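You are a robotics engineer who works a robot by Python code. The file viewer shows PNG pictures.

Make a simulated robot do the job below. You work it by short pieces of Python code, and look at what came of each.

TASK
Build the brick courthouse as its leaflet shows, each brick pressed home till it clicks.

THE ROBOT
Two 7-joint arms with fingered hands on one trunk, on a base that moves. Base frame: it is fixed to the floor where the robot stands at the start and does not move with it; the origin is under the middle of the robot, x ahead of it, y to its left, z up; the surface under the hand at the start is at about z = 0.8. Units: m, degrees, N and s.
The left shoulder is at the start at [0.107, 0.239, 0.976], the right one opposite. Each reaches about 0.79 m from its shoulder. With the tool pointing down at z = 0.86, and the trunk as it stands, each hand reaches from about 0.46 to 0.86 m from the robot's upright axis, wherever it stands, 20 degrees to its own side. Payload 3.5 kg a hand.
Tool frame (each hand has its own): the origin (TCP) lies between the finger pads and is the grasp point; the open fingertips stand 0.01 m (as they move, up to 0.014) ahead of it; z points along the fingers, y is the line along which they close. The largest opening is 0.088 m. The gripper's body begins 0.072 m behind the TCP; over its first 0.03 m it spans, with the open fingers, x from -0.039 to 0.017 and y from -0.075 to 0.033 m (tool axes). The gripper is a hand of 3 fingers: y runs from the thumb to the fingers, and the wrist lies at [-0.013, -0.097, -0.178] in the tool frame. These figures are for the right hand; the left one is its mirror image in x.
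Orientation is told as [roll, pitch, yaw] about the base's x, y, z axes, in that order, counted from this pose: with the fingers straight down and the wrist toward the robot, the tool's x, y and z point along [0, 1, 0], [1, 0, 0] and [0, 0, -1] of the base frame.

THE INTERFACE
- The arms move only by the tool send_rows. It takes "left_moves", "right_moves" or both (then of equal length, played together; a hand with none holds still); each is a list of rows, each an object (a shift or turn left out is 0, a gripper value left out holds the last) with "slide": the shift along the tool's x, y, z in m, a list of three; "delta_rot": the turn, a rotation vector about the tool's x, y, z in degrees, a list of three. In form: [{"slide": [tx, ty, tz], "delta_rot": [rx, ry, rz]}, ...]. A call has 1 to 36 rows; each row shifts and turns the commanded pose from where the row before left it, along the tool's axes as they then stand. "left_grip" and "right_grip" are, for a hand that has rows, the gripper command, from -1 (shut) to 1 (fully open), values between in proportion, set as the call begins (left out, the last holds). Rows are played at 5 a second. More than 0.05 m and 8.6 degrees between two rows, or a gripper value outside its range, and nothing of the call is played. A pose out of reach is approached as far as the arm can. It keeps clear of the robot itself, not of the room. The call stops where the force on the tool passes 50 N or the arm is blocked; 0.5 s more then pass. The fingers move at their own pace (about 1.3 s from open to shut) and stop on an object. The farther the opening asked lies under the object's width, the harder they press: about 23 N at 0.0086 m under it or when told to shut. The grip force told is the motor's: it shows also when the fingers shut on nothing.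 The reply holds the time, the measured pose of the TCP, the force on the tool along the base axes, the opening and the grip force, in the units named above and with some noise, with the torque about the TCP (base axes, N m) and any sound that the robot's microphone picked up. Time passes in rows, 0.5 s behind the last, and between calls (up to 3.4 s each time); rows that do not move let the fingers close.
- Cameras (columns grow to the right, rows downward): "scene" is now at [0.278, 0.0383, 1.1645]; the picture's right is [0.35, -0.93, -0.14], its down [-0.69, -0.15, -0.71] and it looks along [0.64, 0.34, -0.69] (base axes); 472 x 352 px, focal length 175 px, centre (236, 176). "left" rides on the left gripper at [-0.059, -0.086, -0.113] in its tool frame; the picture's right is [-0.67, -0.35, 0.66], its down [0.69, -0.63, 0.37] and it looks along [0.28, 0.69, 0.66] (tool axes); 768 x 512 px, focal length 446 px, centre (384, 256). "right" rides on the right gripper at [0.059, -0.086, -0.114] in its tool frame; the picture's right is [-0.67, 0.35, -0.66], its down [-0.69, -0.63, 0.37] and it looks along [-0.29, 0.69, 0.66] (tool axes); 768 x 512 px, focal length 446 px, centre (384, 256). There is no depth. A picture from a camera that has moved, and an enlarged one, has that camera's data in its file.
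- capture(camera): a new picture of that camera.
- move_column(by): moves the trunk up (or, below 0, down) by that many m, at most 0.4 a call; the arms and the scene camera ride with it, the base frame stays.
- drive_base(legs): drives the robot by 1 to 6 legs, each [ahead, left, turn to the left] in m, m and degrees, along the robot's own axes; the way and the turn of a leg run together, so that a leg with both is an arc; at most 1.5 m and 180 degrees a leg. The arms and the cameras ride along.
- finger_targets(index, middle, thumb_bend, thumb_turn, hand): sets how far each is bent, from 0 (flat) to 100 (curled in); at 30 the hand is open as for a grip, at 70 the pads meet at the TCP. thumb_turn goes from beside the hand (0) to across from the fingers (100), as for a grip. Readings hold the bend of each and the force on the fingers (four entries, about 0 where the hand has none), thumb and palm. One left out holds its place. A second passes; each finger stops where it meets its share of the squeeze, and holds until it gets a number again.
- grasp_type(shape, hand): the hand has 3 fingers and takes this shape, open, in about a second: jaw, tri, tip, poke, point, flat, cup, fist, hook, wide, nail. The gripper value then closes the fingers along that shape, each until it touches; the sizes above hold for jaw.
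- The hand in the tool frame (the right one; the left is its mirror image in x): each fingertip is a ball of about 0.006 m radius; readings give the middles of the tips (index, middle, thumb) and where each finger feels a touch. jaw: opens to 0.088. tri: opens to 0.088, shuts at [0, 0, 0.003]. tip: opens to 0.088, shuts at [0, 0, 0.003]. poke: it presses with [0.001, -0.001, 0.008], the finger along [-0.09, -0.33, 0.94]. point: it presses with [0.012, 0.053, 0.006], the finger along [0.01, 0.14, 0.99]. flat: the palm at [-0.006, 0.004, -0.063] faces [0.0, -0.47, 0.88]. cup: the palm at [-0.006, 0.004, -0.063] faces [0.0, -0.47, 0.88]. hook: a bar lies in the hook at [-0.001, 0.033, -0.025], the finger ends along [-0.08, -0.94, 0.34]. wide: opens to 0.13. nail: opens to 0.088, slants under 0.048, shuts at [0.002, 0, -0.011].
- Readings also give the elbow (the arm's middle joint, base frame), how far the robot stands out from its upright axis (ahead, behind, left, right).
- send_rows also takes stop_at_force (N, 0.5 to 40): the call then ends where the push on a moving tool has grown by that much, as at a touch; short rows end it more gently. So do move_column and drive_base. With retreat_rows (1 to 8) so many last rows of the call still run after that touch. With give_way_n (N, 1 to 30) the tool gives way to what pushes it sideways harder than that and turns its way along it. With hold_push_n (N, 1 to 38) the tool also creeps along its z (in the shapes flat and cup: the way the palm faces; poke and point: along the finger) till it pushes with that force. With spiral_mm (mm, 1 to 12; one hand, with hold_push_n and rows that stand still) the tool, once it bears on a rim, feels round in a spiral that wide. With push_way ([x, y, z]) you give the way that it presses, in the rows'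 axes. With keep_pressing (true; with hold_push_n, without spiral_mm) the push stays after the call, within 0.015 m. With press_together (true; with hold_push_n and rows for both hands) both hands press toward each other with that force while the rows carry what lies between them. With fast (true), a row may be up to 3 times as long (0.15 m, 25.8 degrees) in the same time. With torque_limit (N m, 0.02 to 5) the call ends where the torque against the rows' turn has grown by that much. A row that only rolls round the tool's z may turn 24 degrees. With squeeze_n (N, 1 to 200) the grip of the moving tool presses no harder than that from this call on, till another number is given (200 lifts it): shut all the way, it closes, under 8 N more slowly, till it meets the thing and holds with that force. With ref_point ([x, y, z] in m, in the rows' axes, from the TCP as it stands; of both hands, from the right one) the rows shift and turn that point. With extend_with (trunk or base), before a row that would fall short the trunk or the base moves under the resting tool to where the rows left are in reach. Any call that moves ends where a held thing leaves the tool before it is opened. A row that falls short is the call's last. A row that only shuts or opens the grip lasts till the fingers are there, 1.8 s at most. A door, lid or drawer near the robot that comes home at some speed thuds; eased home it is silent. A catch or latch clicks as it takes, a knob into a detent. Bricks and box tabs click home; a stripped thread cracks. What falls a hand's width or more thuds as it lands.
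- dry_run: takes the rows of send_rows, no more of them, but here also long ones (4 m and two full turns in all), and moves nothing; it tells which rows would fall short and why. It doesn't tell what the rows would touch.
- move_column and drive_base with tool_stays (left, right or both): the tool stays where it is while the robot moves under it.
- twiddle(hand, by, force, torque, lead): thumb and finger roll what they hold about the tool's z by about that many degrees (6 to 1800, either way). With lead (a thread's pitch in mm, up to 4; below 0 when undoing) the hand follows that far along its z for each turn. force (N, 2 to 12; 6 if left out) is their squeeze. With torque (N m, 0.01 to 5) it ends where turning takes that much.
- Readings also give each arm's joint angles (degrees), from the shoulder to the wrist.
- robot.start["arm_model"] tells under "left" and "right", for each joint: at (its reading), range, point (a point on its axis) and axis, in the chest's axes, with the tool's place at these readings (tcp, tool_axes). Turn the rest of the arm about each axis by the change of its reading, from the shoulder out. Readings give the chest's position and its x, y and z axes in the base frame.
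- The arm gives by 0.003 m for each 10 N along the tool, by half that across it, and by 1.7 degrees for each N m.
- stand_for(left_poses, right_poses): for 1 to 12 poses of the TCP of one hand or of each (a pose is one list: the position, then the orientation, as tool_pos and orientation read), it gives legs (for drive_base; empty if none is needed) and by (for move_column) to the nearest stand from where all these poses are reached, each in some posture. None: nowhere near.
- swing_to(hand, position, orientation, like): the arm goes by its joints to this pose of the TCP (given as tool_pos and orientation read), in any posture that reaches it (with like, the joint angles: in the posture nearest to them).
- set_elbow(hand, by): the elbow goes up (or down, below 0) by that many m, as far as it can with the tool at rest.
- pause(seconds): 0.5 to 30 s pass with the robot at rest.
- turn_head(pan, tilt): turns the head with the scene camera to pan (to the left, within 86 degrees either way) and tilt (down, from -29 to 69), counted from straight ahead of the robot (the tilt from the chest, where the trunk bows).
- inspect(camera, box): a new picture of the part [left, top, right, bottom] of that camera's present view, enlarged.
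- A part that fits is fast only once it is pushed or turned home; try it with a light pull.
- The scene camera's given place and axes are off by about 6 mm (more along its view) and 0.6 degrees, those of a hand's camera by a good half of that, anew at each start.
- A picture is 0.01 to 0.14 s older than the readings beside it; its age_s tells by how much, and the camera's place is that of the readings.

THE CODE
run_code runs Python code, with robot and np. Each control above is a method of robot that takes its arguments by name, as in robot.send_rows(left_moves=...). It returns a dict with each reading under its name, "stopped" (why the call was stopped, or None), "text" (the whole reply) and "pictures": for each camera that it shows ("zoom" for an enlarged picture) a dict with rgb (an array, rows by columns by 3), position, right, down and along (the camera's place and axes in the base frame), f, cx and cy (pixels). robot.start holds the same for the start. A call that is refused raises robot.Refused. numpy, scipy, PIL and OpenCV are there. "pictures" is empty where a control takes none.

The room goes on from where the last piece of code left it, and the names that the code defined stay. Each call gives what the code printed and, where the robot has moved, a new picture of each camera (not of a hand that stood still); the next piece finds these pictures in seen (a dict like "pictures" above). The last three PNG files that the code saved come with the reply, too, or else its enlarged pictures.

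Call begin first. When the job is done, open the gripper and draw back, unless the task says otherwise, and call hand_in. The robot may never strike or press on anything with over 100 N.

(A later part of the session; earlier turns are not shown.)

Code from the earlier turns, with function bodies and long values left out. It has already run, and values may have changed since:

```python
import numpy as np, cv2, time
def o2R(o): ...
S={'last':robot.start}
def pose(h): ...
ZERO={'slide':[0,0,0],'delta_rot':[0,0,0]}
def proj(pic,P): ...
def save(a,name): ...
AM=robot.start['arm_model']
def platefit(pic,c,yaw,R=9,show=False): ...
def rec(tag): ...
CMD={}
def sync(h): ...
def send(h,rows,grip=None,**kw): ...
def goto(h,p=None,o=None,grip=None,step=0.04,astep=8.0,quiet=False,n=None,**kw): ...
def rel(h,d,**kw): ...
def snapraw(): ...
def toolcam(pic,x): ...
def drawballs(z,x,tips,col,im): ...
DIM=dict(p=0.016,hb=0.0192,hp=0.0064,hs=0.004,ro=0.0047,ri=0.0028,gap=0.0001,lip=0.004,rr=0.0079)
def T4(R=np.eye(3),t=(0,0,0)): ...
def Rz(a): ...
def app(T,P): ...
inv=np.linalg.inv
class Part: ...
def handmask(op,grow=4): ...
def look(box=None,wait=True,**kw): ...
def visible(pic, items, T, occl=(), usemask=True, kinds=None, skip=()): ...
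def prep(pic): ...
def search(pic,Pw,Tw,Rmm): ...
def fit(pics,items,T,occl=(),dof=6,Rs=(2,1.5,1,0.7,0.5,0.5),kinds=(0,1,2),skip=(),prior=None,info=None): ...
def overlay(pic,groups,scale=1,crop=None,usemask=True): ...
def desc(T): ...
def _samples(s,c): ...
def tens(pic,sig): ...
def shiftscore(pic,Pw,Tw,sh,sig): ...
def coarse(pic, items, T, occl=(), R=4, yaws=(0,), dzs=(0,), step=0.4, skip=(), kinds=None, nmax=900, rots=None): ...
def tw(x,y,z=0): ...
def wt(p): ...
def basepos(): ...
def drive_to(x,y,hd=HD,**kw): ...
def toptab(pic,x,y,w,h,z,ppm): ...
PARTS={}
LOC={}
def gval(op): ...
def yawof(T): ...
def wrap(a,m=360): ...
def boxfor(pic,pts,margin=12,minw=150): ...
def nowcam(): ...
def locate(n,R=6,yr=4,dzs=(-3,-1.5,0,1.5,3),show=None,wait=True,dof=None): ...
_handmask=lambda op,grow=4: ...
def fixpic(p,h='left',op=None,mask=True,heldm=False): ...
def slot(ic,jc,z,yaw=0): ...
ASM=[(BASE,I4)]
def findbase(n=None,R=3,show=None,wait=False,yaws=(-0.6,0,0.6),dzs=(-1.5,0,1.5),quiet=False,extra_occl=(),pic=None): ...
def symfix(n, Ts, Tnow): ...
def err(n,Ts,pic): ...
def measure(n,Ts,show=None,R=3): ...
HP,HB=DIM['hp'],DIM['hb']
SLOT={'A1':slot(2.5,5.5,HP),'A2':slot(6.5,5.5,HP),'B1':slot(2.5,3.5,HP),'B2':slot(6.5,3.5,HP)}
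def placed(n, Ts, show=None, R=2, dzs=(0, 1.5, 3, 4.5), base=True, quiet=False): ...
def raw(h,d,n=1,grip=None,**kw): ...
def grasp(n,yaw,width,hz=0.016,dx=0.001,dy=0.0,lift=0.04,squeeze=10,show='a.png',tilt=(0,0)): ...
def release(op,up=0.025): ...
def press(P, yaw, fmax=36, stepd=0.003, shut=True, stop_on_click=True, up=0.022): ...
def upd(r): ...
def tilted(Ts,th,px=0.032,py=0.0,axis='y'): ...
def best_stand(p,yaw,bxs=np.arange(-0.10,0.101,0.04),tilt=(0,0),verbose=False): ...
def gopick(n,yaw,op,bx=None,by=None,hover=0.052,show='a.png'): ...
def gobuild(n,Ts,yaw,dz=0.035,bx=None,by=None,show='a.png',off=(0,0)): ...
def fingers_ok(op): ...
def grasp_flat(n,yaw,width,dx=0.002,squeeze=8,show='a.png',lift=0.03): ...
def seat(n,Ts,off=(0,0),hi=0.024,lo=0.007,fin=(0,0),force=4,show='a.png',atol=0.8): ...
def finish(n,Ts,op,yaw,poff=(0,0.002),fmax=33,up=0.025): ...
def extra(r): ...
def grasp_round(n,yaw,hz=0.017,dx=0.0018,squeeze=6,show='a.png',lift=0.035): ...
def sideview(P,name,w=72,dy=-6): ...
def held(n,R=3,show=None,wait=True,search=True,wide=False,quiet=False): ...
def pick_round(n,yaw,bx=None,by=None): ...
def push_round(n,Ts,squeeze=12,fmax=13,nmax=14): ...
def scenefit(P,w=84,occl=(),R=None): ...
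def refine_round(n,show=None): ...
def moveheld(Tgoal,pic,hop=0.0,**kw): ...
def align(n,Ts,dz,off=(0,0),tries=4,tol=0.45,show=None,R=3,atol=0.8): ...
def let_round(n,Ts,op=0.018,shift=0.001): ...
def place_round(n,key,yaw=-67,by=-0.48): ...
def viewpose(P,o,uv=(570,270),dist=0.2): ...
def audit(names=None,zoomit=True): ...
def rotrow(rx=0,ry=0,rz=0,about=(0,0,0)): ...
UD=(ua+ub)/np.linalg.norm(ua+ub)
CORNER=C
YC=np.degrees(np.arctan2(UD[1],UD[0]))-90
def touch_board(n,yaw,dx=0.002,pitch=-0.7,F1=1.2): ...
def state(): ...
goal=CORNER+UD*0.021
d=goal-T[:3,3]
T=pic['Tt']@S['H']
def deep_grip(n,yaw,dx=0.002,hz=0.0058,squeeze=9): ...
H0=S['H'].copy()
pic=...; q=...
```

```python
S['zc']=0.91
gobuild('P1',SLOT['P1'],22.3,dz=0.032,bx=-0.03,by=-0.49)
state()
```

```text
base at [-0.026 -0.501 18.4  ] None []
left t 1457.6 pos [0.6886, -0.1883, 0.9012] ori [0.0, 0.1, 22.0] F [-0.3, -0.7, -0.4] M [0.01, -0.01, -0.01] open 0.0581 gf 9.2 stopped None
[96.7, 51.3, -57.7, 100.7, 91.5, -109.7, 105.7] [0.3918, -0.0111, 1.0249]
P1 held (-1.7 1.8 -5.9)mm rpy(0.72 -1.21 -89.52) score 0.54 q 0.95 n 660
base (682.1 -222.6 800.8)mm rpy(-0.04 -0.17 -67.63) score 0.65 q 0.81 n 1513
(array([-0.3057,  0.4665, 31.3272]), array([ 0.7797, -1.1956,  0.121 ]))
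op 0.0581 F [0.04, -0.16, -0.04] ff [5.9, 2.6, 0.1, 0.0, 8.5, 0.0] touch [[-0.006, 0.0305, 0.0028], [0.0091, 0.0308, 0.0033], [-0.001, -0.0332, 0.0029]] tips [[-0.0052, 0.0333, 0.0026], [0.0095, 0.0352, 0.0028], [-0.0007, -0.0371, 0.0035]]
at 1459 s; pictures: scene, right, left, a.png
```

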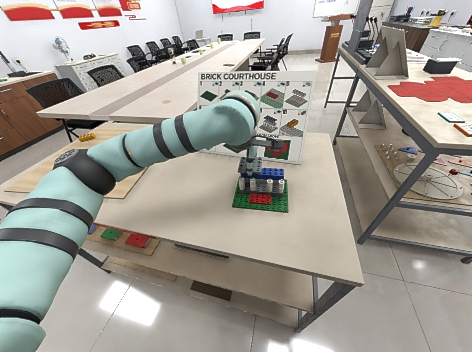

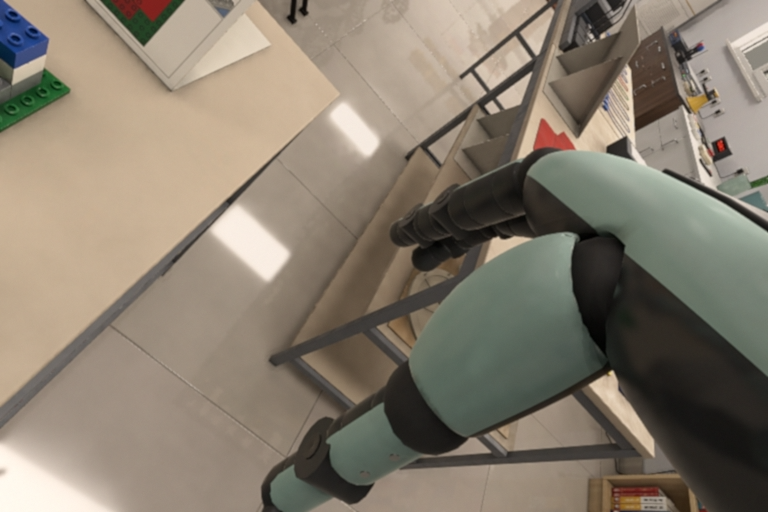

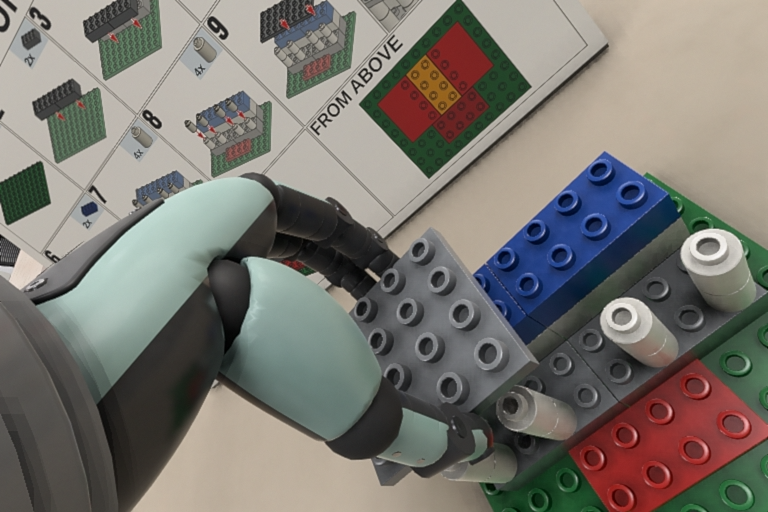

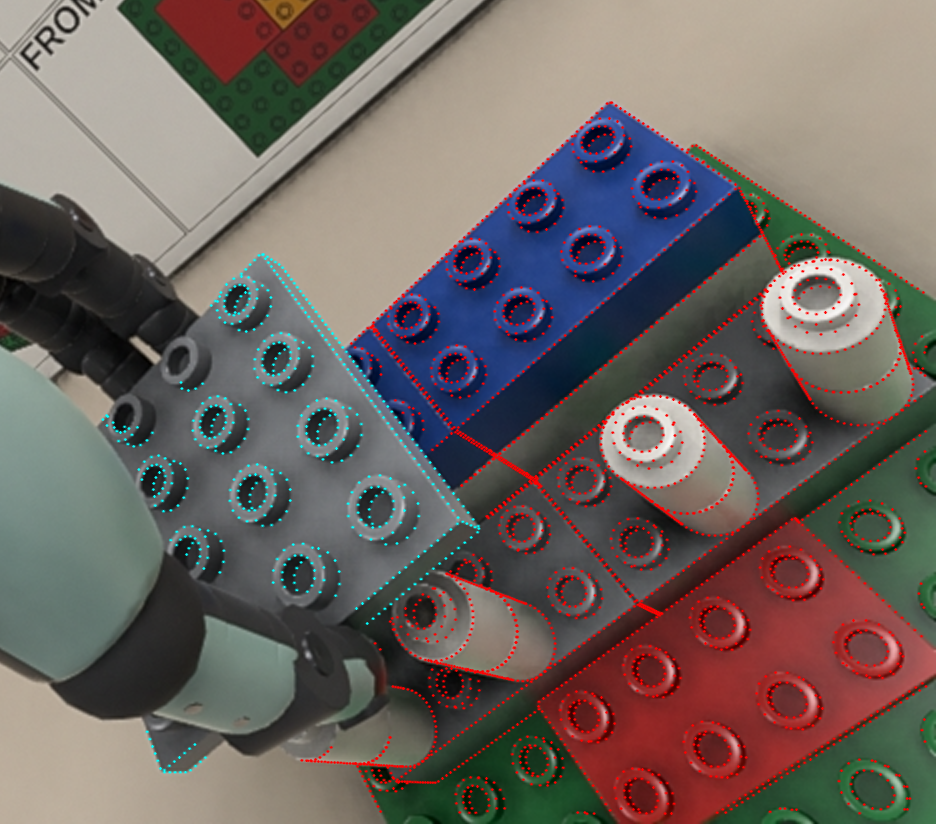

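```python
res=seat('P1',SLOT['P1'],force=3,lo=0.008,atol=1.0); print(res); state()
z=sideview(app(S['TB'],[-0.02,0,0.055]),'c.png',w=80,dy=0)
```

```text
err mm [-0.37  0.5  31.4 ] deg [ 0.8  -1.14 -0.15] q 0.95 0.82 F [-0.27, 0.06, -0.27] H (-1.6 1.9 -5.9)mm rpy(0.75 -1.16 -89.80)
  err mm [ 0.03 -0.01  7.84] deg [ 0.48 -0.16 -0.13] q 0.96 0.84 F [-0.26, -0.1, -0.01] H (-1.6 1.8 -5.9)mm rpy(0.70 -1.23 -89.82)
  err mm [-0.11 -0.    3.66] deg [ 0.29  0.25 -0.04] q 0.97 0.85 F [-1.04, 0.76, 1.48] H (-1.6 2.2 -5.4)mm rpy(0.48 -0.82 -89.83)
(array([-0.1109, -0.0018,  3.6565]), array([ 0.2903,  0.2472, -0.0422]))
op 0.0581 F [-0.47, 0.38, 1.36] ff [5.6, 3.1, 0.0, 0.0, 8.7, 0.0] touch [[-0.0051, 0.0305, 0.0031], [0.0084, 0.0317, 0.0025], [-0.0003, -0.0328, 0.0024]] tips [[-0.0052, 0.0333, 0.0026], [0.0095, 0.0352, 0.0028], [0.0002, -0.0362, 0.0031]]
at 1464 s; pictures: scene, left, a.png, c.png
```

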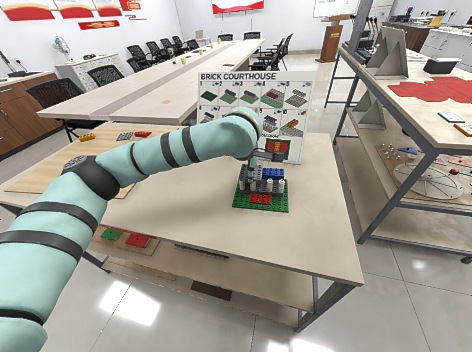

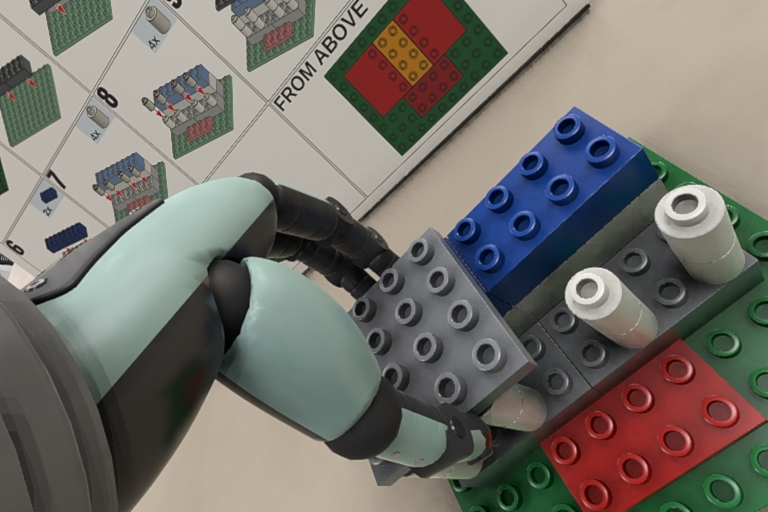

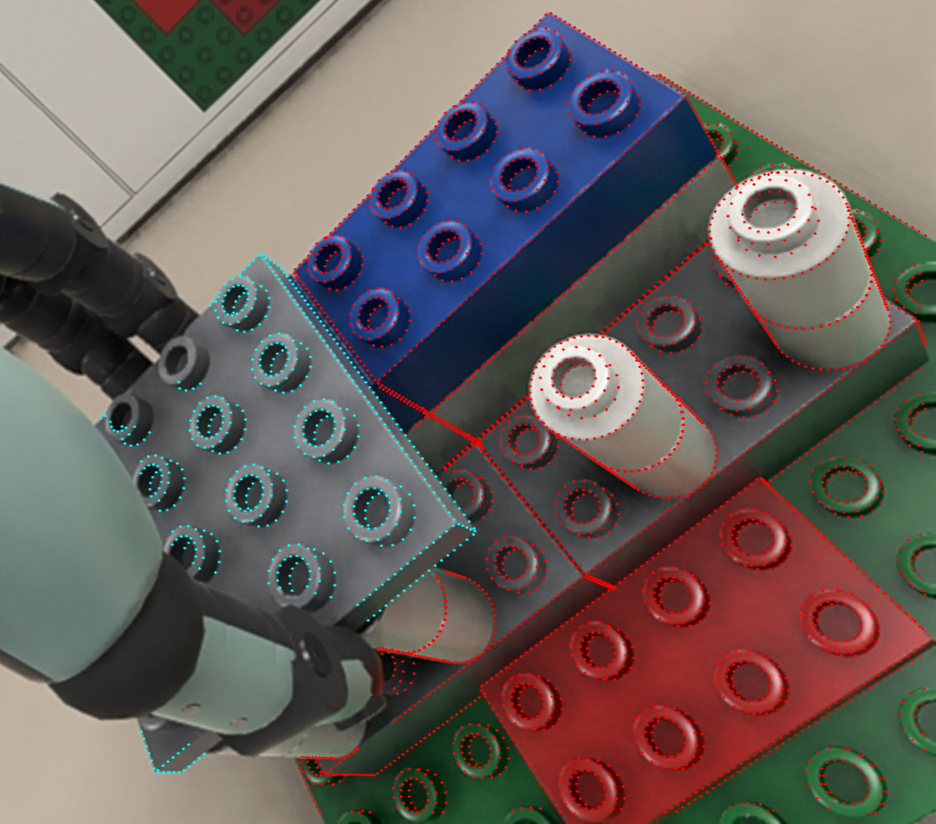

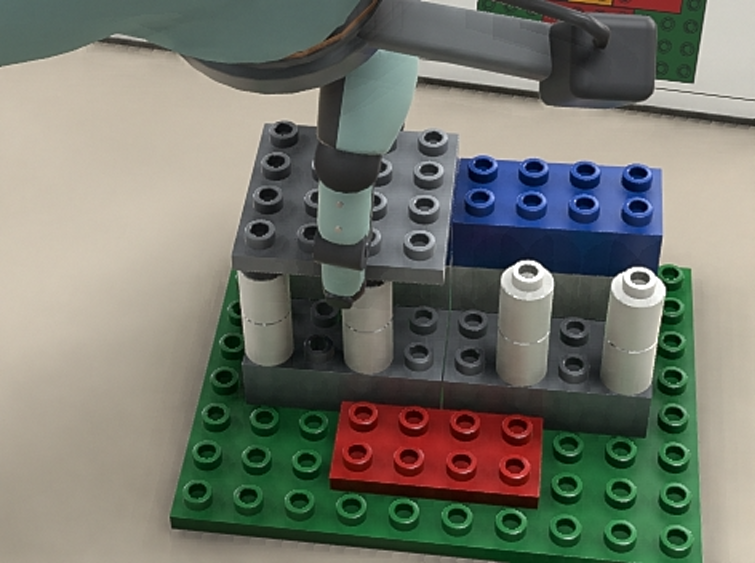

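```python
Ts=SLOT['P1']
raw('left',[0,0,-0.001]); measure('P1',Ts); raw('left',[0,0,0.0007])
release(0.074,up=0.028)
e,a,q=placed('P1',Ts,R=3,show='a.png')
z=sideview(app(S['TB'],[-0.02,0,0.055]),'c.png',w=80,dy=0)
```

```text
err mm [-0.11  0.    3.64] deg [ 0.31  0.26 -0.05] q 0.97 0.85 F [0.29, 0.37, 3.01] H (-1.5 2.0 -5.0)mm rpy(0.45 -0.80 -89.84)
left t 1467.1 pos [0.6879, -0.1885, 0.8717] ori [1.0, 0.4, 22.1] F [0.4, -0.9, -0.2] M [0.0, 0.02, 0.02] open 0.0733 gf 0.1 stopped None
P1 placed err mm [-0.07 -0.03  3.66] deg [ 0.13  0.16 -0.03] q 0.98 n 775 base q 0.82
at 1469 s; pictures: scene, left, a.png, c.png
```

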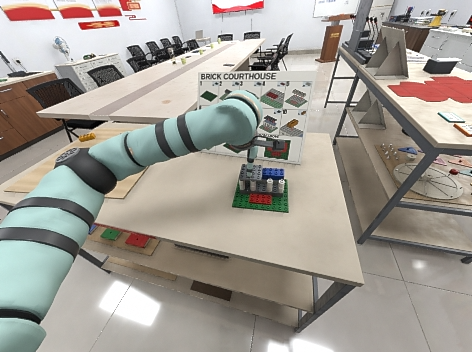

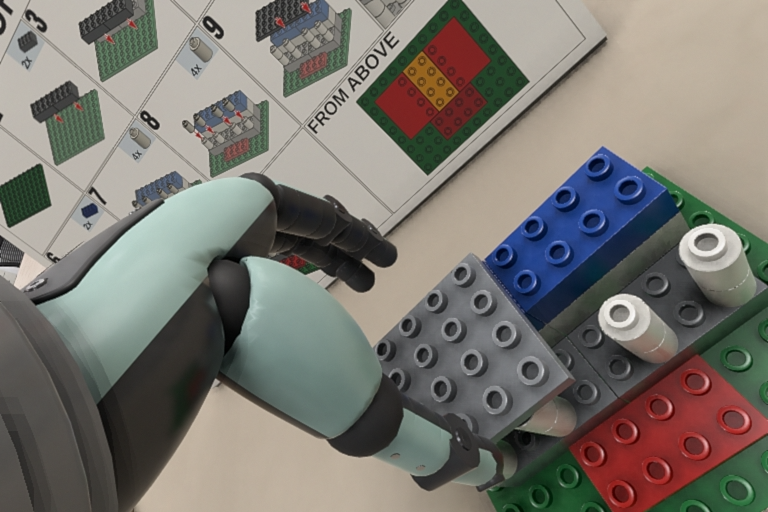

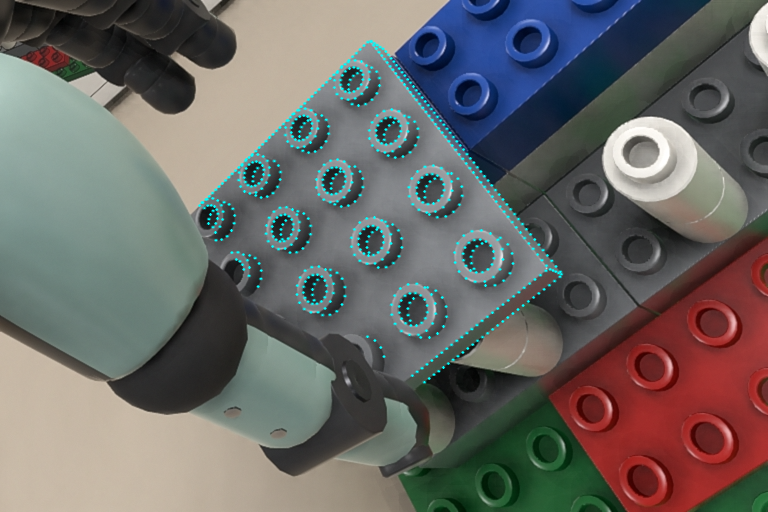

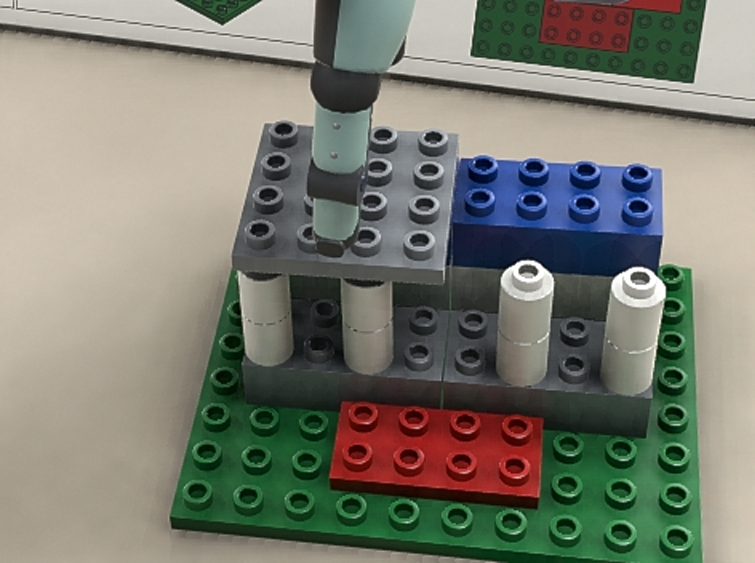

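```python
c=press(app(S['TB'],Ts[:3,3]+[0,0.001,HP+0.0036+DIM['hs']]),22.4,fmax=38,stepd=0.0025)
e,a,q=placed('P1',Ts,R=3,show='a.png')
z=sideview(app(S['TB'],[-0.02,0,0.055]),'c.png',w=80,dy=0)
```

```text
HEARD 1479.9 click
press [(-1, np.float64(9.3), 0, ''), (5, np.float64(9.2), 0, ''), (8, np.float64(8.9), 0, ''), (13, np.float64(9.6), 2, ''), (16, np.float64(9.1), 3, ''), (19, np.float64(6.4), 3, ''), (24, np.float64(6.1), 5, ''), (27, np.float64(6.4), 5, ''), (30, np.float64(4.1), 6, 'click')] None
P1 placed err mm [-0.07 -0.13  0.12] deg [ 0.2   0.15 -0.08] q 0.93 n 842 base q 0.78
at 1483 s; pictures: scene, left, a.png, c.png
```

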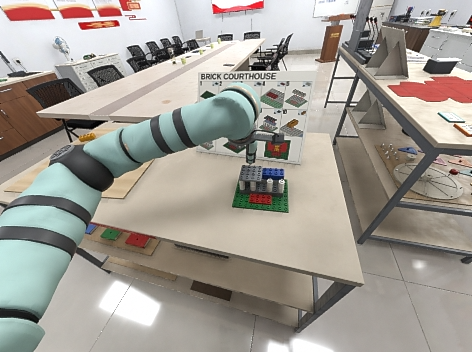

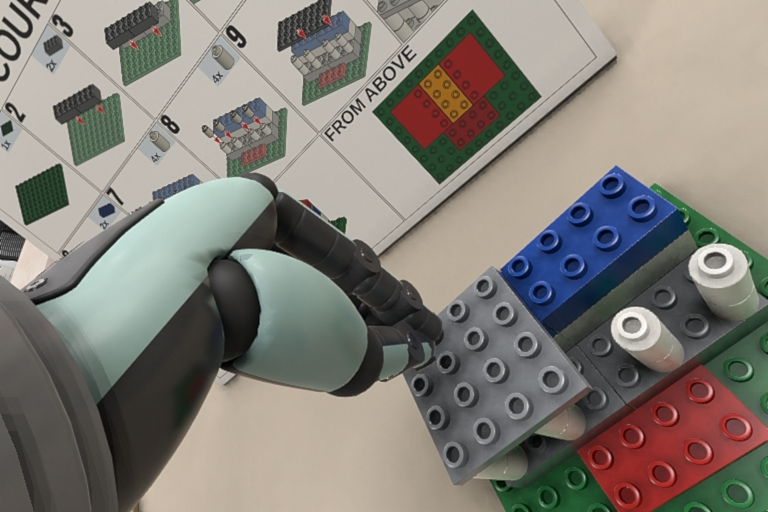

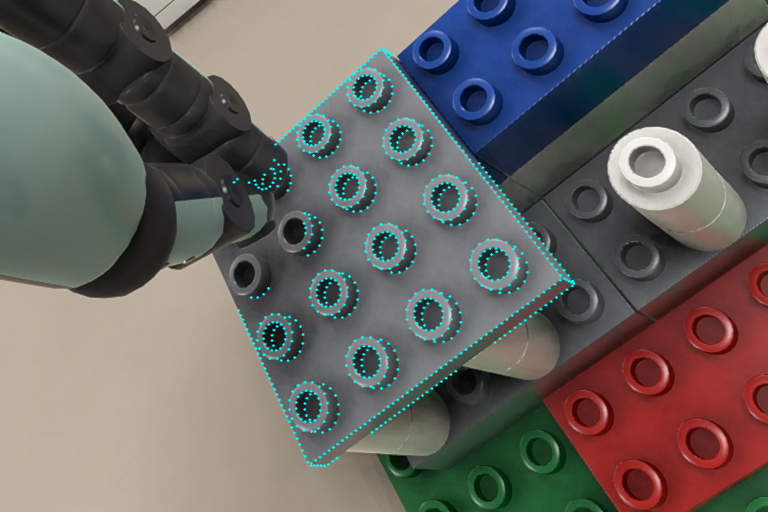

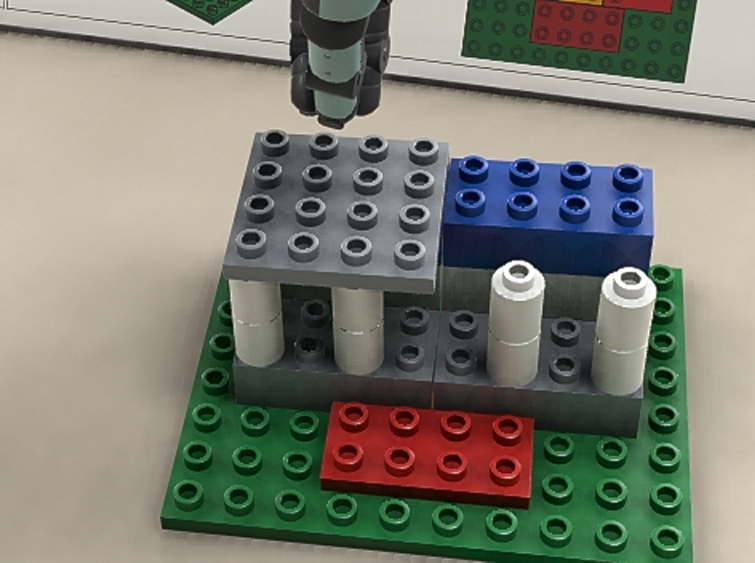

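```python
ASM.append((PARTS['P1'],SLOT['P1']))
print(S['last']['chest position'],S['last'].get('trunk travel'))
print(best_stand(LOC['P2'][:3,3]+[0,0,0.01],-48.3,verbose=True))
print(best_stand(tw(0.62,0.31,0.817),-35,verbose=True))
```

```text
[0.1909, -0.4583, 1.0179] None
[(24, np.float64(0.1), np.float64(0.14), array([  86.,   27.,  -11.,   39.,   93., -101.,  -24.])), (19, np.float64(0.1), np.float64(0.22), array([ 90.,  21., -17.,  37.,  90., -94., -21.])), (16, np.float64(0.1), np.float64(0.06), array([  86.,   32.,   -1.,   32.,   92., -107.,  -32.]))]
(np.float64(0.1), np.float64(0.13545594306072264))
[(38, np.float64(0.02), np.float64(0.31), array([ 85.,  39., -54.,  90.,  89., -77.,  34.])), (38, np.float64(0.06), np.float64(0.39), array([ 91.,  30., -61.,  91.,  83., -77.,  47.])), (37, np.float64(0.02), np.float64(0.07), array([ 61.,  62., -27.,  94., 108., -84.,   6.]))]
(np.float64(0.01999999999999999), np.float64(0.30999999999999994))
at 1483 s; pictures: none, as the robot has not moved
```

```python
print(best_stand(LOC['P2'][:3,3]+[0,0,0.01],41.7,verbose=True)); print(AM['left']['range'])
pic,q=gopick('P2',-48.3,0.072,bx=0.10,by=0.16,hover=0.04); print(fingers_ok(0.072))
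```

```text
[(34, np.float64(0.1), np.float64(0.06), array([ 89.,  50., -59.,  73.,  75., -92.,  94.])), (33, np.float64(0.1), np.float64(0.14), array([ 93.,  40., -62.,  69.,  75., -97., 102.])), (30, np.float64(0.1), np.float64(0.22), array([  95.,   27.,  -59.,   60.,   71., -102.,  105.]))]
(np.float64(0.1), np.float64(0.05545594306072266))
[[-66.0, 170.0], [-23.0, 147.0], [-147.0, 147.0], [2.0, 144.0], [-164.0, 164.0], [-164.0, 164.0], [-172.0, 172.0]]
base at [ 0.05   0.169 18.1  ] None []
base at [ 0.097  0.162 18.2  ] None []
left t 1494.7 pos [0.6936, 0.5367, 0.845] ori [0.2, 0.1, -48.3] F [0.1, 0.6, 0.0] M [0.01, 0.02, -0.03] open 0.0704 gf 0.1 stopped None
[91.0, 34.3, -33.0, 43.3, 110.0, -93.8, -19.1] [0.3526, 0.5941, 0.9749]
P2 at (688.3 536.6 808.9)mm rpy(0.00 0.00 -48.33) score 0.47 q 0.92
True
at 1496 s; pictures: scene, right, left, a.png
```

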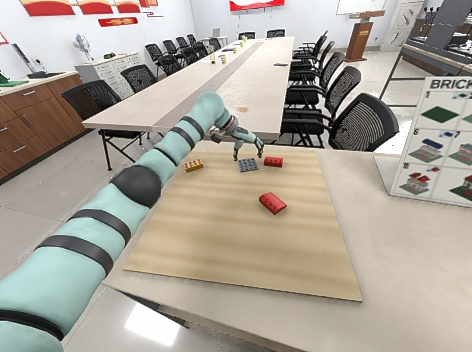

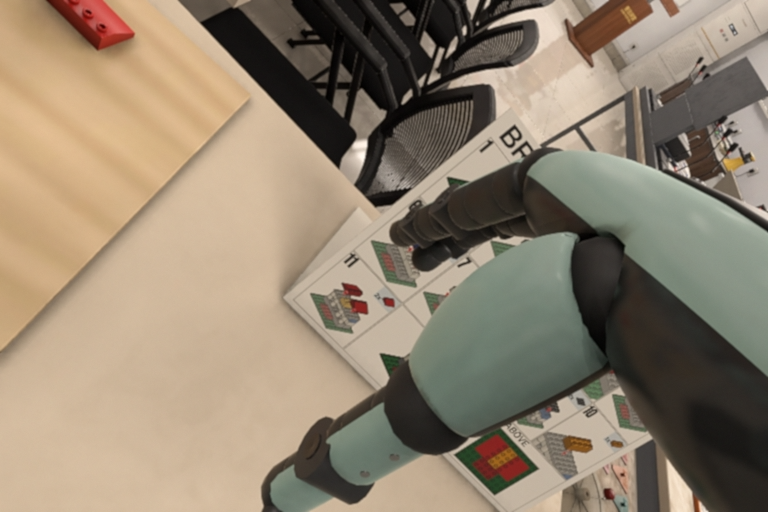

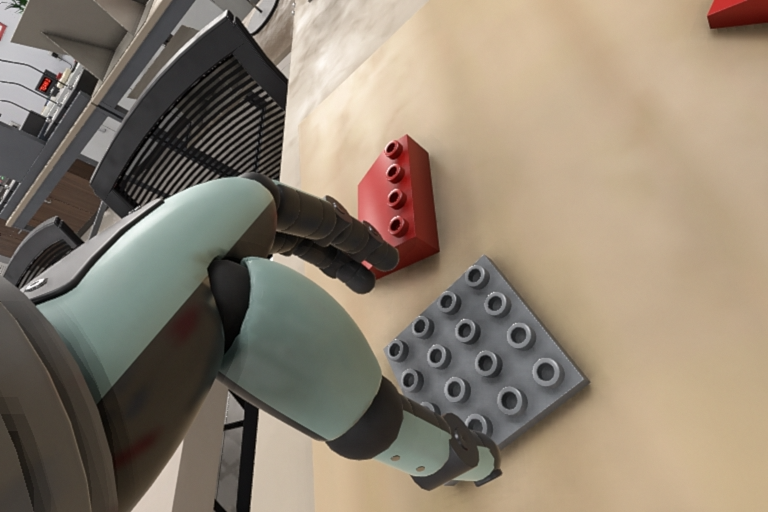

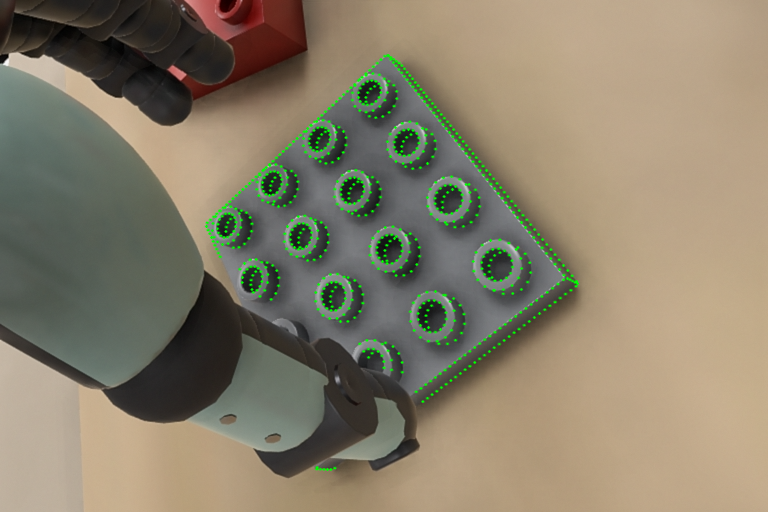

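```python
def slide_to(n,goal,yaw,frac=1.0):
    pic,q=held(n,quiet=True); T=pic['Tt']@S['H']; dyaw=wrap(yaw-yawof(T),90)*frac
    Rr=Rz(dyaw); d=(np.array(goal)-T[:3,3])*frac; d[2]=0
    p=T[:3,3]+d+Rr@(CMD['left'][0]-T[:3,3]); p[2]=CMD['left'][0][2]
    r=goto('left',p,Rr@CMD['left'][1],step=0.01,stop_at_force=4,quiet=True); s=state(); pic,q=held(n,show='a.png'); T=pic['Tt']@S['H']; print('  now',desc(T),wt(T[:3,3]),r['stopped'])
    LOC[n]=T4(Rz(yawof(T)),T[:3,3])
    if s['left_mean force'][2]>2.2: raw('left',[0,0,0.0006])
    elif s['left_mean force'][2]<0.5: raw('left',[0,0,-0.0005])
    return (not r['stopped']) and q>0.8
touch_board('P2',-48.3,F1=1.0)
raw('left',[0,0,0.0008])
r=send('left',[ZERO]*4,gval(0.058),squeeze_n=3); state()
S['H']=inv(T4(pose('left')[1],CMD['left'][0]))@LOC['P2']
pic,q=held('P2')
if slide_to('P2',tw(0.77,0.315),-48.3):
    if slide_to('P2',tw(0.70,0.32),-40): slide_to('P2',tw(0.62,0.31),-30)
```

```text
12.5 -0.0 [0.0, 0.0, 0.1, 0.0, 0.0, 0.0]; 11.5 -0.3 [0.0, 0.0, 0.1, 0.0, 0.1, 0.0]; 10.5 -0.4 [0.0, 0.0, 0.0, 0.1, 0.1, 0.0]; 9.5 -0.2 [0.1, 0.0, 0.1, 0.0, 0.0, 0.0]; 8.5 0.2 [0.0, 0.0, 0.0, 0.1, 0.0, 0.0]; 7.5 1.2 [0.0, 1.1, 0.0, 0.0, 0.2, 0.0]; 
op 0.061 F [0.05, 0.3, 2.4] ff [2.4, 0.3, 0.0, 0.0, 4.1, 0.0] touch [[-0.005, 0.0313, 0.0046], None, [-0.0023, -0.0365, 0.0061]] tips [[-0.005, 0.0347, 0.0027], [0.009, 0.0367, 0.0029], [-0.0002, -0.0364, 0.0019]]
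P2 held (-1.2 3.2 -9.6)mm rpy(-0.03 0.49 -0.52) score 0.51 q 0.94 n 683
op 0.0604 F [0.74, -0.46, 2.18] ff [3.1, 1.7, 0.0, 0.0, 3.5, 0.0] touch [[-0.0055, 0.0319, 0.0036], [0.0082, 0.0358, 0.0081], [-0.0005, -0.0324, 0.0035]] tips [[-0.0052, 0.0365, 0.0028], [0.01, 0.0367, 0.0043], [0.0003, -0.0356, 0.0022]]
P2 held (-0.5 4.0 -10.0)mm rpy(-0.10 0.62 -0.94) score 0.49 q 0.93 n 655
  now (636.1 537.6 807.1)mm rpy(0.07 -0.15 -48.83) [0.771  0.3147] None
op 0.0585 F [0.65, 0.11, 1.23] ff [2.7, 0.6, 0.0, 0.0, 3.2, 0.0] touch [[-0.005, 0.0304, 0.0051], [0.0089, 0.0322, 0.0051], [0.0002, -0.0319, 0.0047]] tips [[-0.005, 0.0353, 0.0026], [0.0098, 0.0374, 0.0039], [0.0001, -0.037, 0.0021]]
P2 held (-1.0 3.7 -10.3)mm rpy(-0.05 0.70 -0.84) score 0.54 q 0.94 n 662
  now (566.2 520.7 806.9)mm rpy(0.03 -0.03 -39.88) [0.6994 0.3202] None
op 0.0604 F [0.73, 0.36, 1.28] ff [2.8, 0.6, 0.0, 0.0, 3.3, 0.0] touch [[-0.0044, 0.0317, 0.0037], [0.0098, 0.0324, 0.0044], [-0.0014, -0.0318, 0.0036]] tips [[-0.0044, 0.0359, 0.0043], [0.0087, 0.0373, 0.0041], [-0.0012, -0.0371, 0.002]]
P2 held (-0.7 3.6 -10.2)mm rpy(-0.16 0.76 -0.48) score 0.52 q 0.94 n 662
  now (493.9 486.4 807.0)mm rpy(0.04 -0.05 -29.84) [0.62   0.3099] None
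at 1521 s; pictures: scene, left, a.png
```

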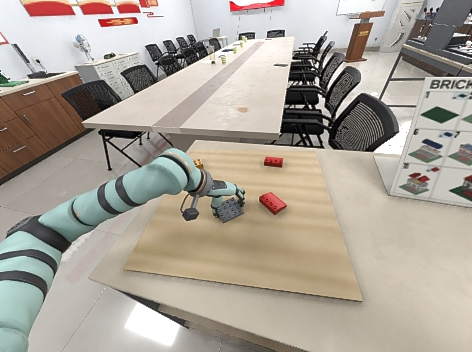

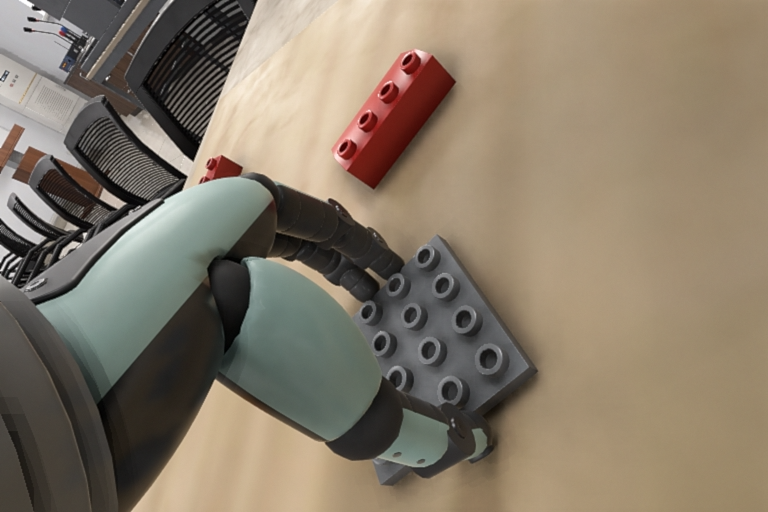

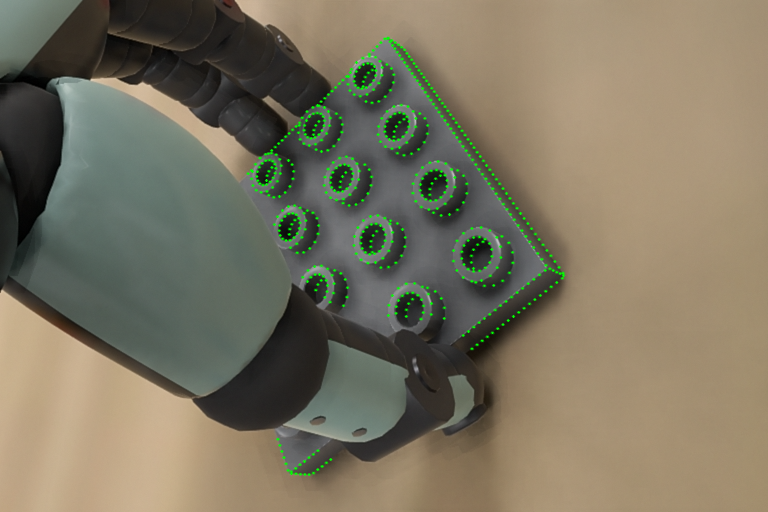

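```python
r=send('left',[ZERO]*4,gval(0.072)); rel('left',[0,0,0.03],step=0.01,quiet=True); rel('left',[0,0,0.06],quiet=True)
drive_to(-0.05,0.05)
T=LOC['P2']; yaw=wrap(yawof(T),90)
goto('left',np.r_[T[:2,3],0.90],[0,0,yaw],quiet=True); r=goto('left',np.r_[T[:2,3],0.848],[0,0,yaw]); print(r['left_joint angles'])
print(fingers_ok(0.072)); pic,q=locate('P2',R=8,show='a.png')
if q>0.8:
    touch_board('P2',wrap(yawof(LOC['P2']),90),F1=1.0)
    raw('left',[0,0,0.0008])
    r=send('left',[ZERO]*4,gval(0.058),squeeze_n=3); state()
    S['H']=inv(T4(pose('left')[1],CMD['left'][0]))@LOC['P2']
    if slide_to('P2',tw(0.555,0.27),-25):
        if slide_to('P2',tw(0.535,0.17),YC): slide_to('P2',CORNER+UD*0.08,YC)
```

```text
base at [-0.048  0.045 18.1  ] None []
left t 1529.9 pos [0.4935, 0.4859, 0.8483] ori [0.1, -0.1, -29.8] F [0.5, 0.1, -0.3] M [0.03, 0.02, -0.02] open 0.0717 gf 0.0 stopped None
[71.9, 58.8, -29.0, 77.2, 110.1, -88.1, 2.6]
True
P2 at (494.3 486.4 807.3)mm rpy(0.00 0.00 -29.51) score 0.59 q 0.93
12.5 0.0 [0.0, 0.0, 0.0, 0.1, 0.0, 0.0]; 11.5 0.5 [0.1, 0.0, 0.0, 0.0, 0.1, 0.0]; 10.5 0.3 [0.0, 0.0, 0.0, 0.0, 0.0, 0.0]; 9.5 1.0 [0.0, 1.5, 0.0, 0.0, 0.1, 0.1]; 8.5 2.6 [0.1, 2.2, 0.1, 0.0, 0.2, 0.0]; 
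op 0.0629 F [-0.74, 0.4, 3.49] ff [1.2, 0.5, 0.1, 0.0, 4.6, 0.1] touch [[-0.005, 0.0318, 0.0038], [0.0088, 0.0332, 0.0054], [-0.0019, -0.039, 0.0074]] tips [[-0.0054, 0.0356, 0.0042], [0.0086, 0.0377, 0.0028], [-0.0003, -0.0368, 0.0031]]
op 0.0604 F [0.64, 0.37, 2.11] ff [1.6, 0.7, 0.1, 0.0, 4.0, 0.0] touch [[-0.0047, 0.0321, 0.0043], [0.0091, 0.0322, 0.0047], [-0.0009, -0.036, 0.0058]] tips [[-0.0049, 0.0358, 0.0033], [0.0086, 0.0377, 0.0028], [0.0005, -0.0378, 0.0031]]
P2 held (-0.6 3.3 -9.6)mm rpy(0.07 0.59 -0.06) score 0.53 q 0.95 n 682
  now (444.9 428.4 807.0)mm rpy(0.00 -0.08 -25.02) [0.5555 0.27  ] None
op 0.0618 F [-0.41, -0.51, 3.29] ff [1.6, 1.2, 0.0, 0.1, 5.1, 0.1] touch [[-0.0048, 0.0327, 0.0035], [0.0086, 0.0343, 0.0059], [-0.0037, -0.0367, 0.0056]] tips [[-0.0051, 0.0354, 0.0042], [0.0094, 0.0363, 0.0027], [-0.0012, -0.0377, 0.0027]]
P2 held (-0.8 2.7 -9.7)mm rpy(0.01 0.45 1.11) score 0.53 q 0.94 n 689
  now (451.1 359.7 808.3)mm rpy(-0.04 -0.12 -20.32) [0.5402 0.2027] stopped in row 9 (left hand): the force on the tool changed by as much as was asked; the commanded pose now lies on the row's line, as far along as the tool got
at 1551 s; pictures: scene, right, left, a.png
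```

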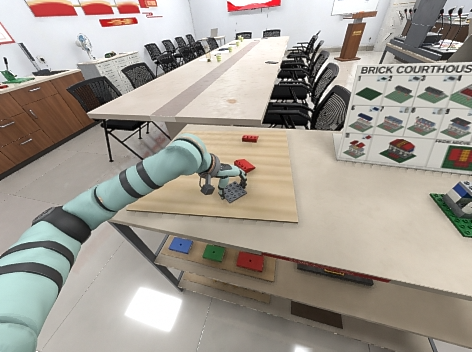

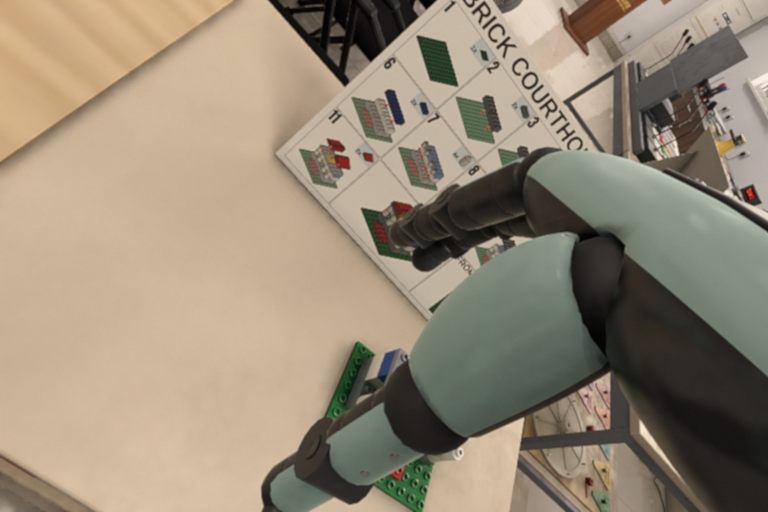

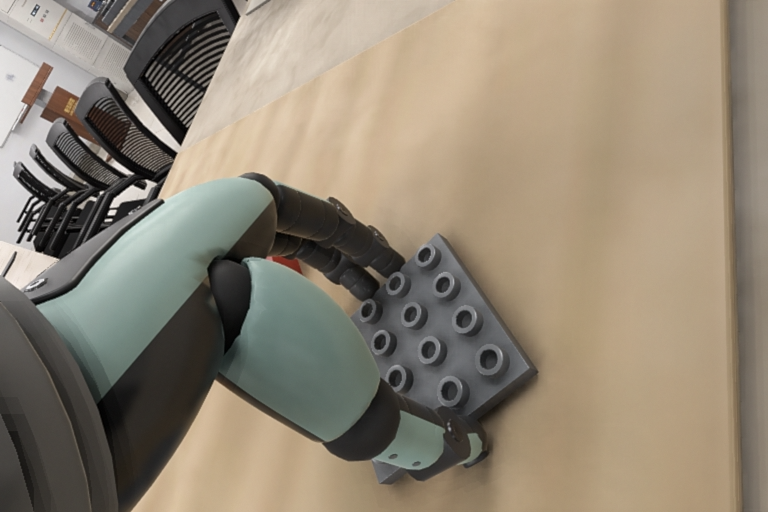

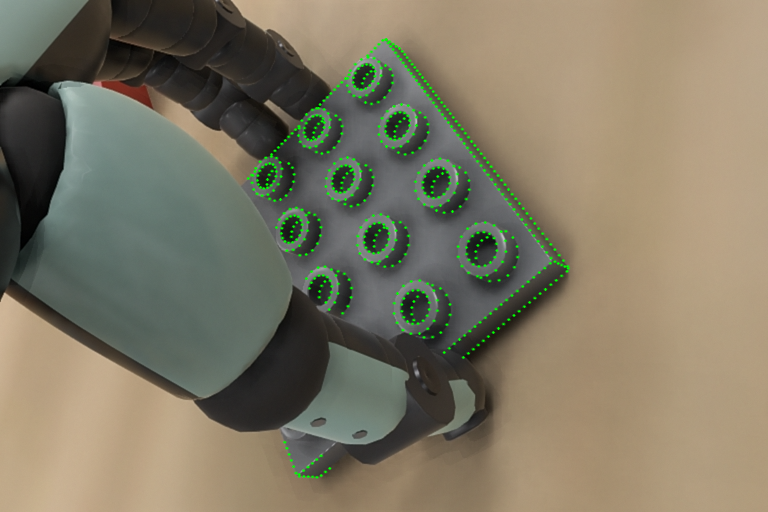

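```python
raw('left',[0,0,0.0004]); state()
if slide_to('P2',tw(0.532,0.14),YC): slide_to('P2',CORNER+UD*0.075,YC)
pic=look(); im=pic['rgb'].copy(); uv=proj(pic,CORNER)[0]; print(uv); cv2.circle(im,(int(uv[0]),int(uv[1])),3,(255,0,0),1); save(im,'a.png')
```

```text
op 0.0592 F [-0.47, -0.63, 1.83] ff [1.9, 1.4, 0.1, 0.0, 3.6, 0.0] touch [[-0.006, 0.0316, 0.0039], [0.0088, 0.0319, 0.0053], [0.0001, -0.0336, 0.0037]] tips [[-0.0062, 0.0355, 0.0039], [0.008, 0.0368, 0.0033], [0.0015, -0.0362, 0.0014]]
op 0.0583 F [0.04, -0.08, 0.18] ff [0.7, 0.5, 0.0, 0.0, 1.3, 0.0] touch [[-0.0045, 0.032, 0.0048], [0.01, 0.0316, 0.0056], [0.0001, -0.0324, 0.0044]] tips [[-0.0054, 0.0376, 0.0033], [0.0102, 0.0378, 0.0035], [0.0006, -0.0381, 0.0028]]
P2 held (-0.7 3.4 -10.2)mm rpy(-0.07 0.77 0.00) score 0.54 q 0.94 n 684
  now (462.7 297.8 808.8)mm rpy(-0.00 -0.11 -18.57) [0.5321 0.1402] None
op 0.058 F [-0.17, -0.06, 0.3] ff [0.7, 0.7, 0.0, 0.0, 1.3, 0.0] touch [[-0.0047, 0.0322, 0.0045], [0.01, 0.0317, 0.0039], [-0.0003, -0.0317, 0.0032]] tips [[-0.0051, 0.0359, 0.003], [0.0102, 0.0378, 0.0035], [0.0006, -0.0381, 0.0028]]
P2 held (-0.8 3.4 -10.0)mm rpy(-0.12 0.54 -0.05) score 0.55 q 0.95 n 684
  now (471.5 225.2 808.5)mm rpy(0.03 -0.14 -19.69) [0.518  0.0685] None
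[587.7757 205.722 ]
at 1563 s; pictures: scene, left, a.png
```

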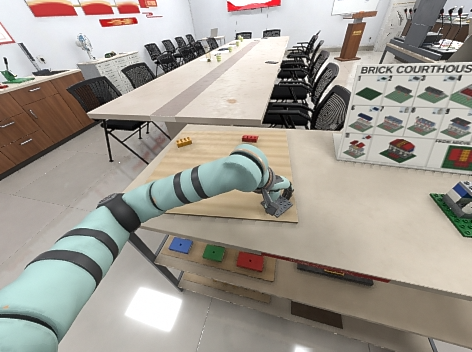

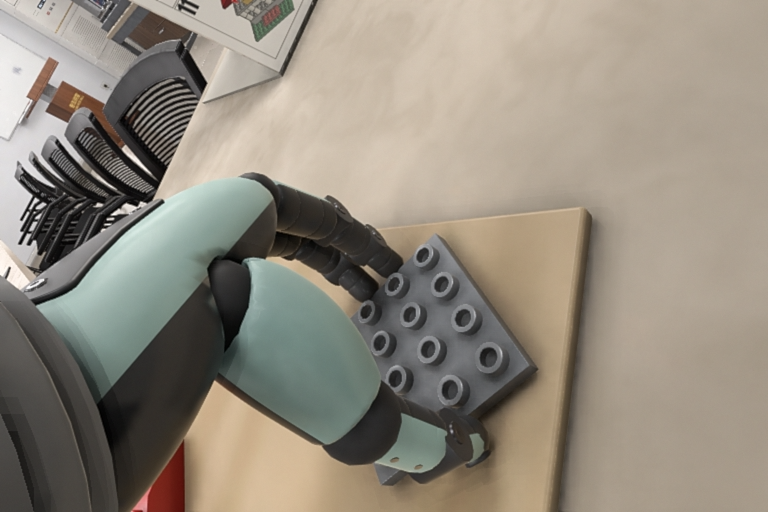

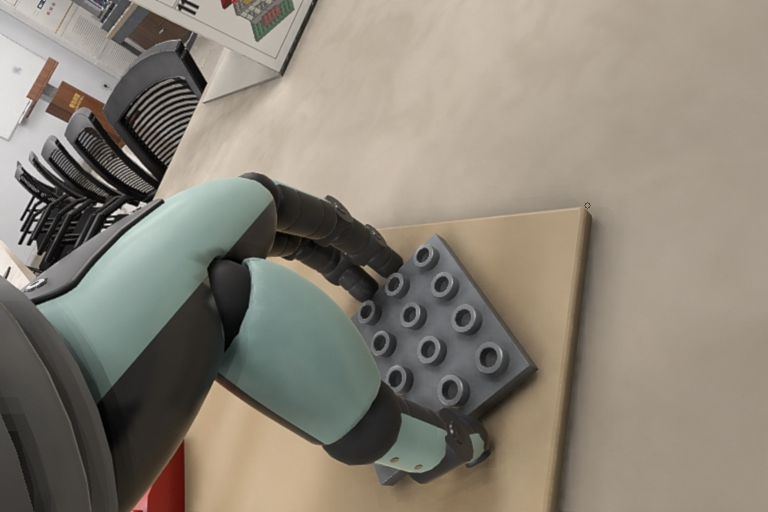

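```python
if slide_to('P2',CORNER+UD*0.0225,YC):
    r=send('left',[ZERO]*4,gval(0.072)); state()
    pic,q=held('P2'); T=pic['Tt']@S['H']; print(desc(T)); LOC['P2']=T4(Rz(yawof(T)),T[:3,3])
    if q>0.8 and fingers_ok(0.072):
        deep_grip('P2',wrap(yawof(T),90))
        for k in range(2):
            upd(robot.pause(seconds=6)); pic,q=held('P2',wait=False,show='a.png'); state()
```

```text
op 0.058 F [-0.11, -0.02, 0.21] ff [0.6, 0.5, 0.0, 0.0, 1.1, 0.1] touch [[-0.0051, 0.0319, 0.0041], [0.0103, 0.0317, 0.0043], [0.0005, -0.0319, 0.004]] tips [[-0.0055, 0.036, 0.0027], [0.0102, 0.0378, 0.0035], [0.0006, -0.0381, 0.0028]]
P2 held (-0.7 3.7 -10.3)mm rpy(0.20 0.71 -0.12) score 0.52 q 0.90 n 679
  now (453.8 175.9 807.7)mm rpy(0.17 -0.04 -20.07) [0.4859 0.0271] None
op 0.0691 F [0.07, 0.05, 0.18] ff [0.1, 0.0, 0.0, 0.0, 0.1, 0.1] touch None tips [[-0.0057, 0.0424, 0.0031], [0.0105, 0.0419, 0.0031], [-0.0001, -0.0433, 0.0019]]
P2 held (-0.6 3.7 -9.3)mm rpy(0.22 0.72 -0.07) score 0.51 q 0.89 n 665
(453.9 175.9 808.2)mm rpy(0.23 -0.12 -19.82)
op 0.0691 F [-0.31, -0.07, 0.01] ff [0.1, 0.0, 0.0, 0.1, 0.1, 0.0] touch None tips [[-0.0057, 0.0424, 0.0031], [0.0105, 0.0419, 0.0031], [-0.0001, -0.0433, 0.0019]]
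op 0.059 F [0.82, -0.61, 0.38] ff [5.6, 3.5, 0.0, 0.1, 7.8, 0.1] touch [[-0.0049, 0.0314, 0.0029], [0.0112, 0.0318, 0.0041], [-0.0003, -0.0323, 0.0029]] tips [[-0.0051, 0.0347, 0.0022], [0.0089, 0.0366, 0.0037], [0.0008, -0.0355, 0.0026]]
P2 held (-0.8 2.4 -5.4)mm rpy(-0.86 0.35 -1.03) score 0.46 q 0.90 n 652
op 0.059 F [0.35, -0.07, -0.02] ff [5.4, 2.8, 0.0, 0.1, 8.1, 0.1] touch [[-0.0051, 0.0307, 0.0028], [0.0103, 0.0319, 0.0024], [0.0001, -0.0325, 0.0021]] tips [[-0.0051, 0.0347, 0.0022], [0.0098, 0.0353, 0.003], [0.0002, -0.0368, 0.0033]]
P2 held (-0.8 2.3 -5.4)mm rpy(-1.37 0.35 -0.78) score 0.48 q 0.90 n 652
(453.2 176.5 815.6)mm rpy(-1.00 -0.02 -20.17)
P2 held (-0.9 2.3 -5.4)mm rpy(-1.37 0.37 -0.78) score 0.50 q 0.90 n 651
op 0.059 F [0.18, 0.27, 0.09] ff [5.3, 2.8, 0.0, 0.1, 8.0, 0.1] touch [[-0.0049, 0.0308, 0.0029], [0.0096, 0.0326, 0.0029], [0.0, -0.0324, 0.0022]] tips [[-0.0051, 0.0347, 0.0022], [0.0098, 0.0353, 0.003], [0.0002, -0.0368, 0.0033]]
P2 held (-0.9 2.3 -5.4)mm rpy(-1.36 0.38 -0.77) score 0.51 q 0.90 n 651
op 0.059 F [-0.33, 0.0, -0.05] ff [5.3, 2.8, 0.1, 0.0, 8.1, 0.0] touch [[-0.0052, 0.0307, 0.0033], [0.0102, 0.0321, 0.0035], [0.0003, -0.0319, 0.0021]] tips [[-0.0051, 0.0347, 0.0022], [0.0098, 0.0353, 0.003], [0.0002, -0.0368, 0.0033]]
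at 1592 s; pictures: scene, left, a.png
```

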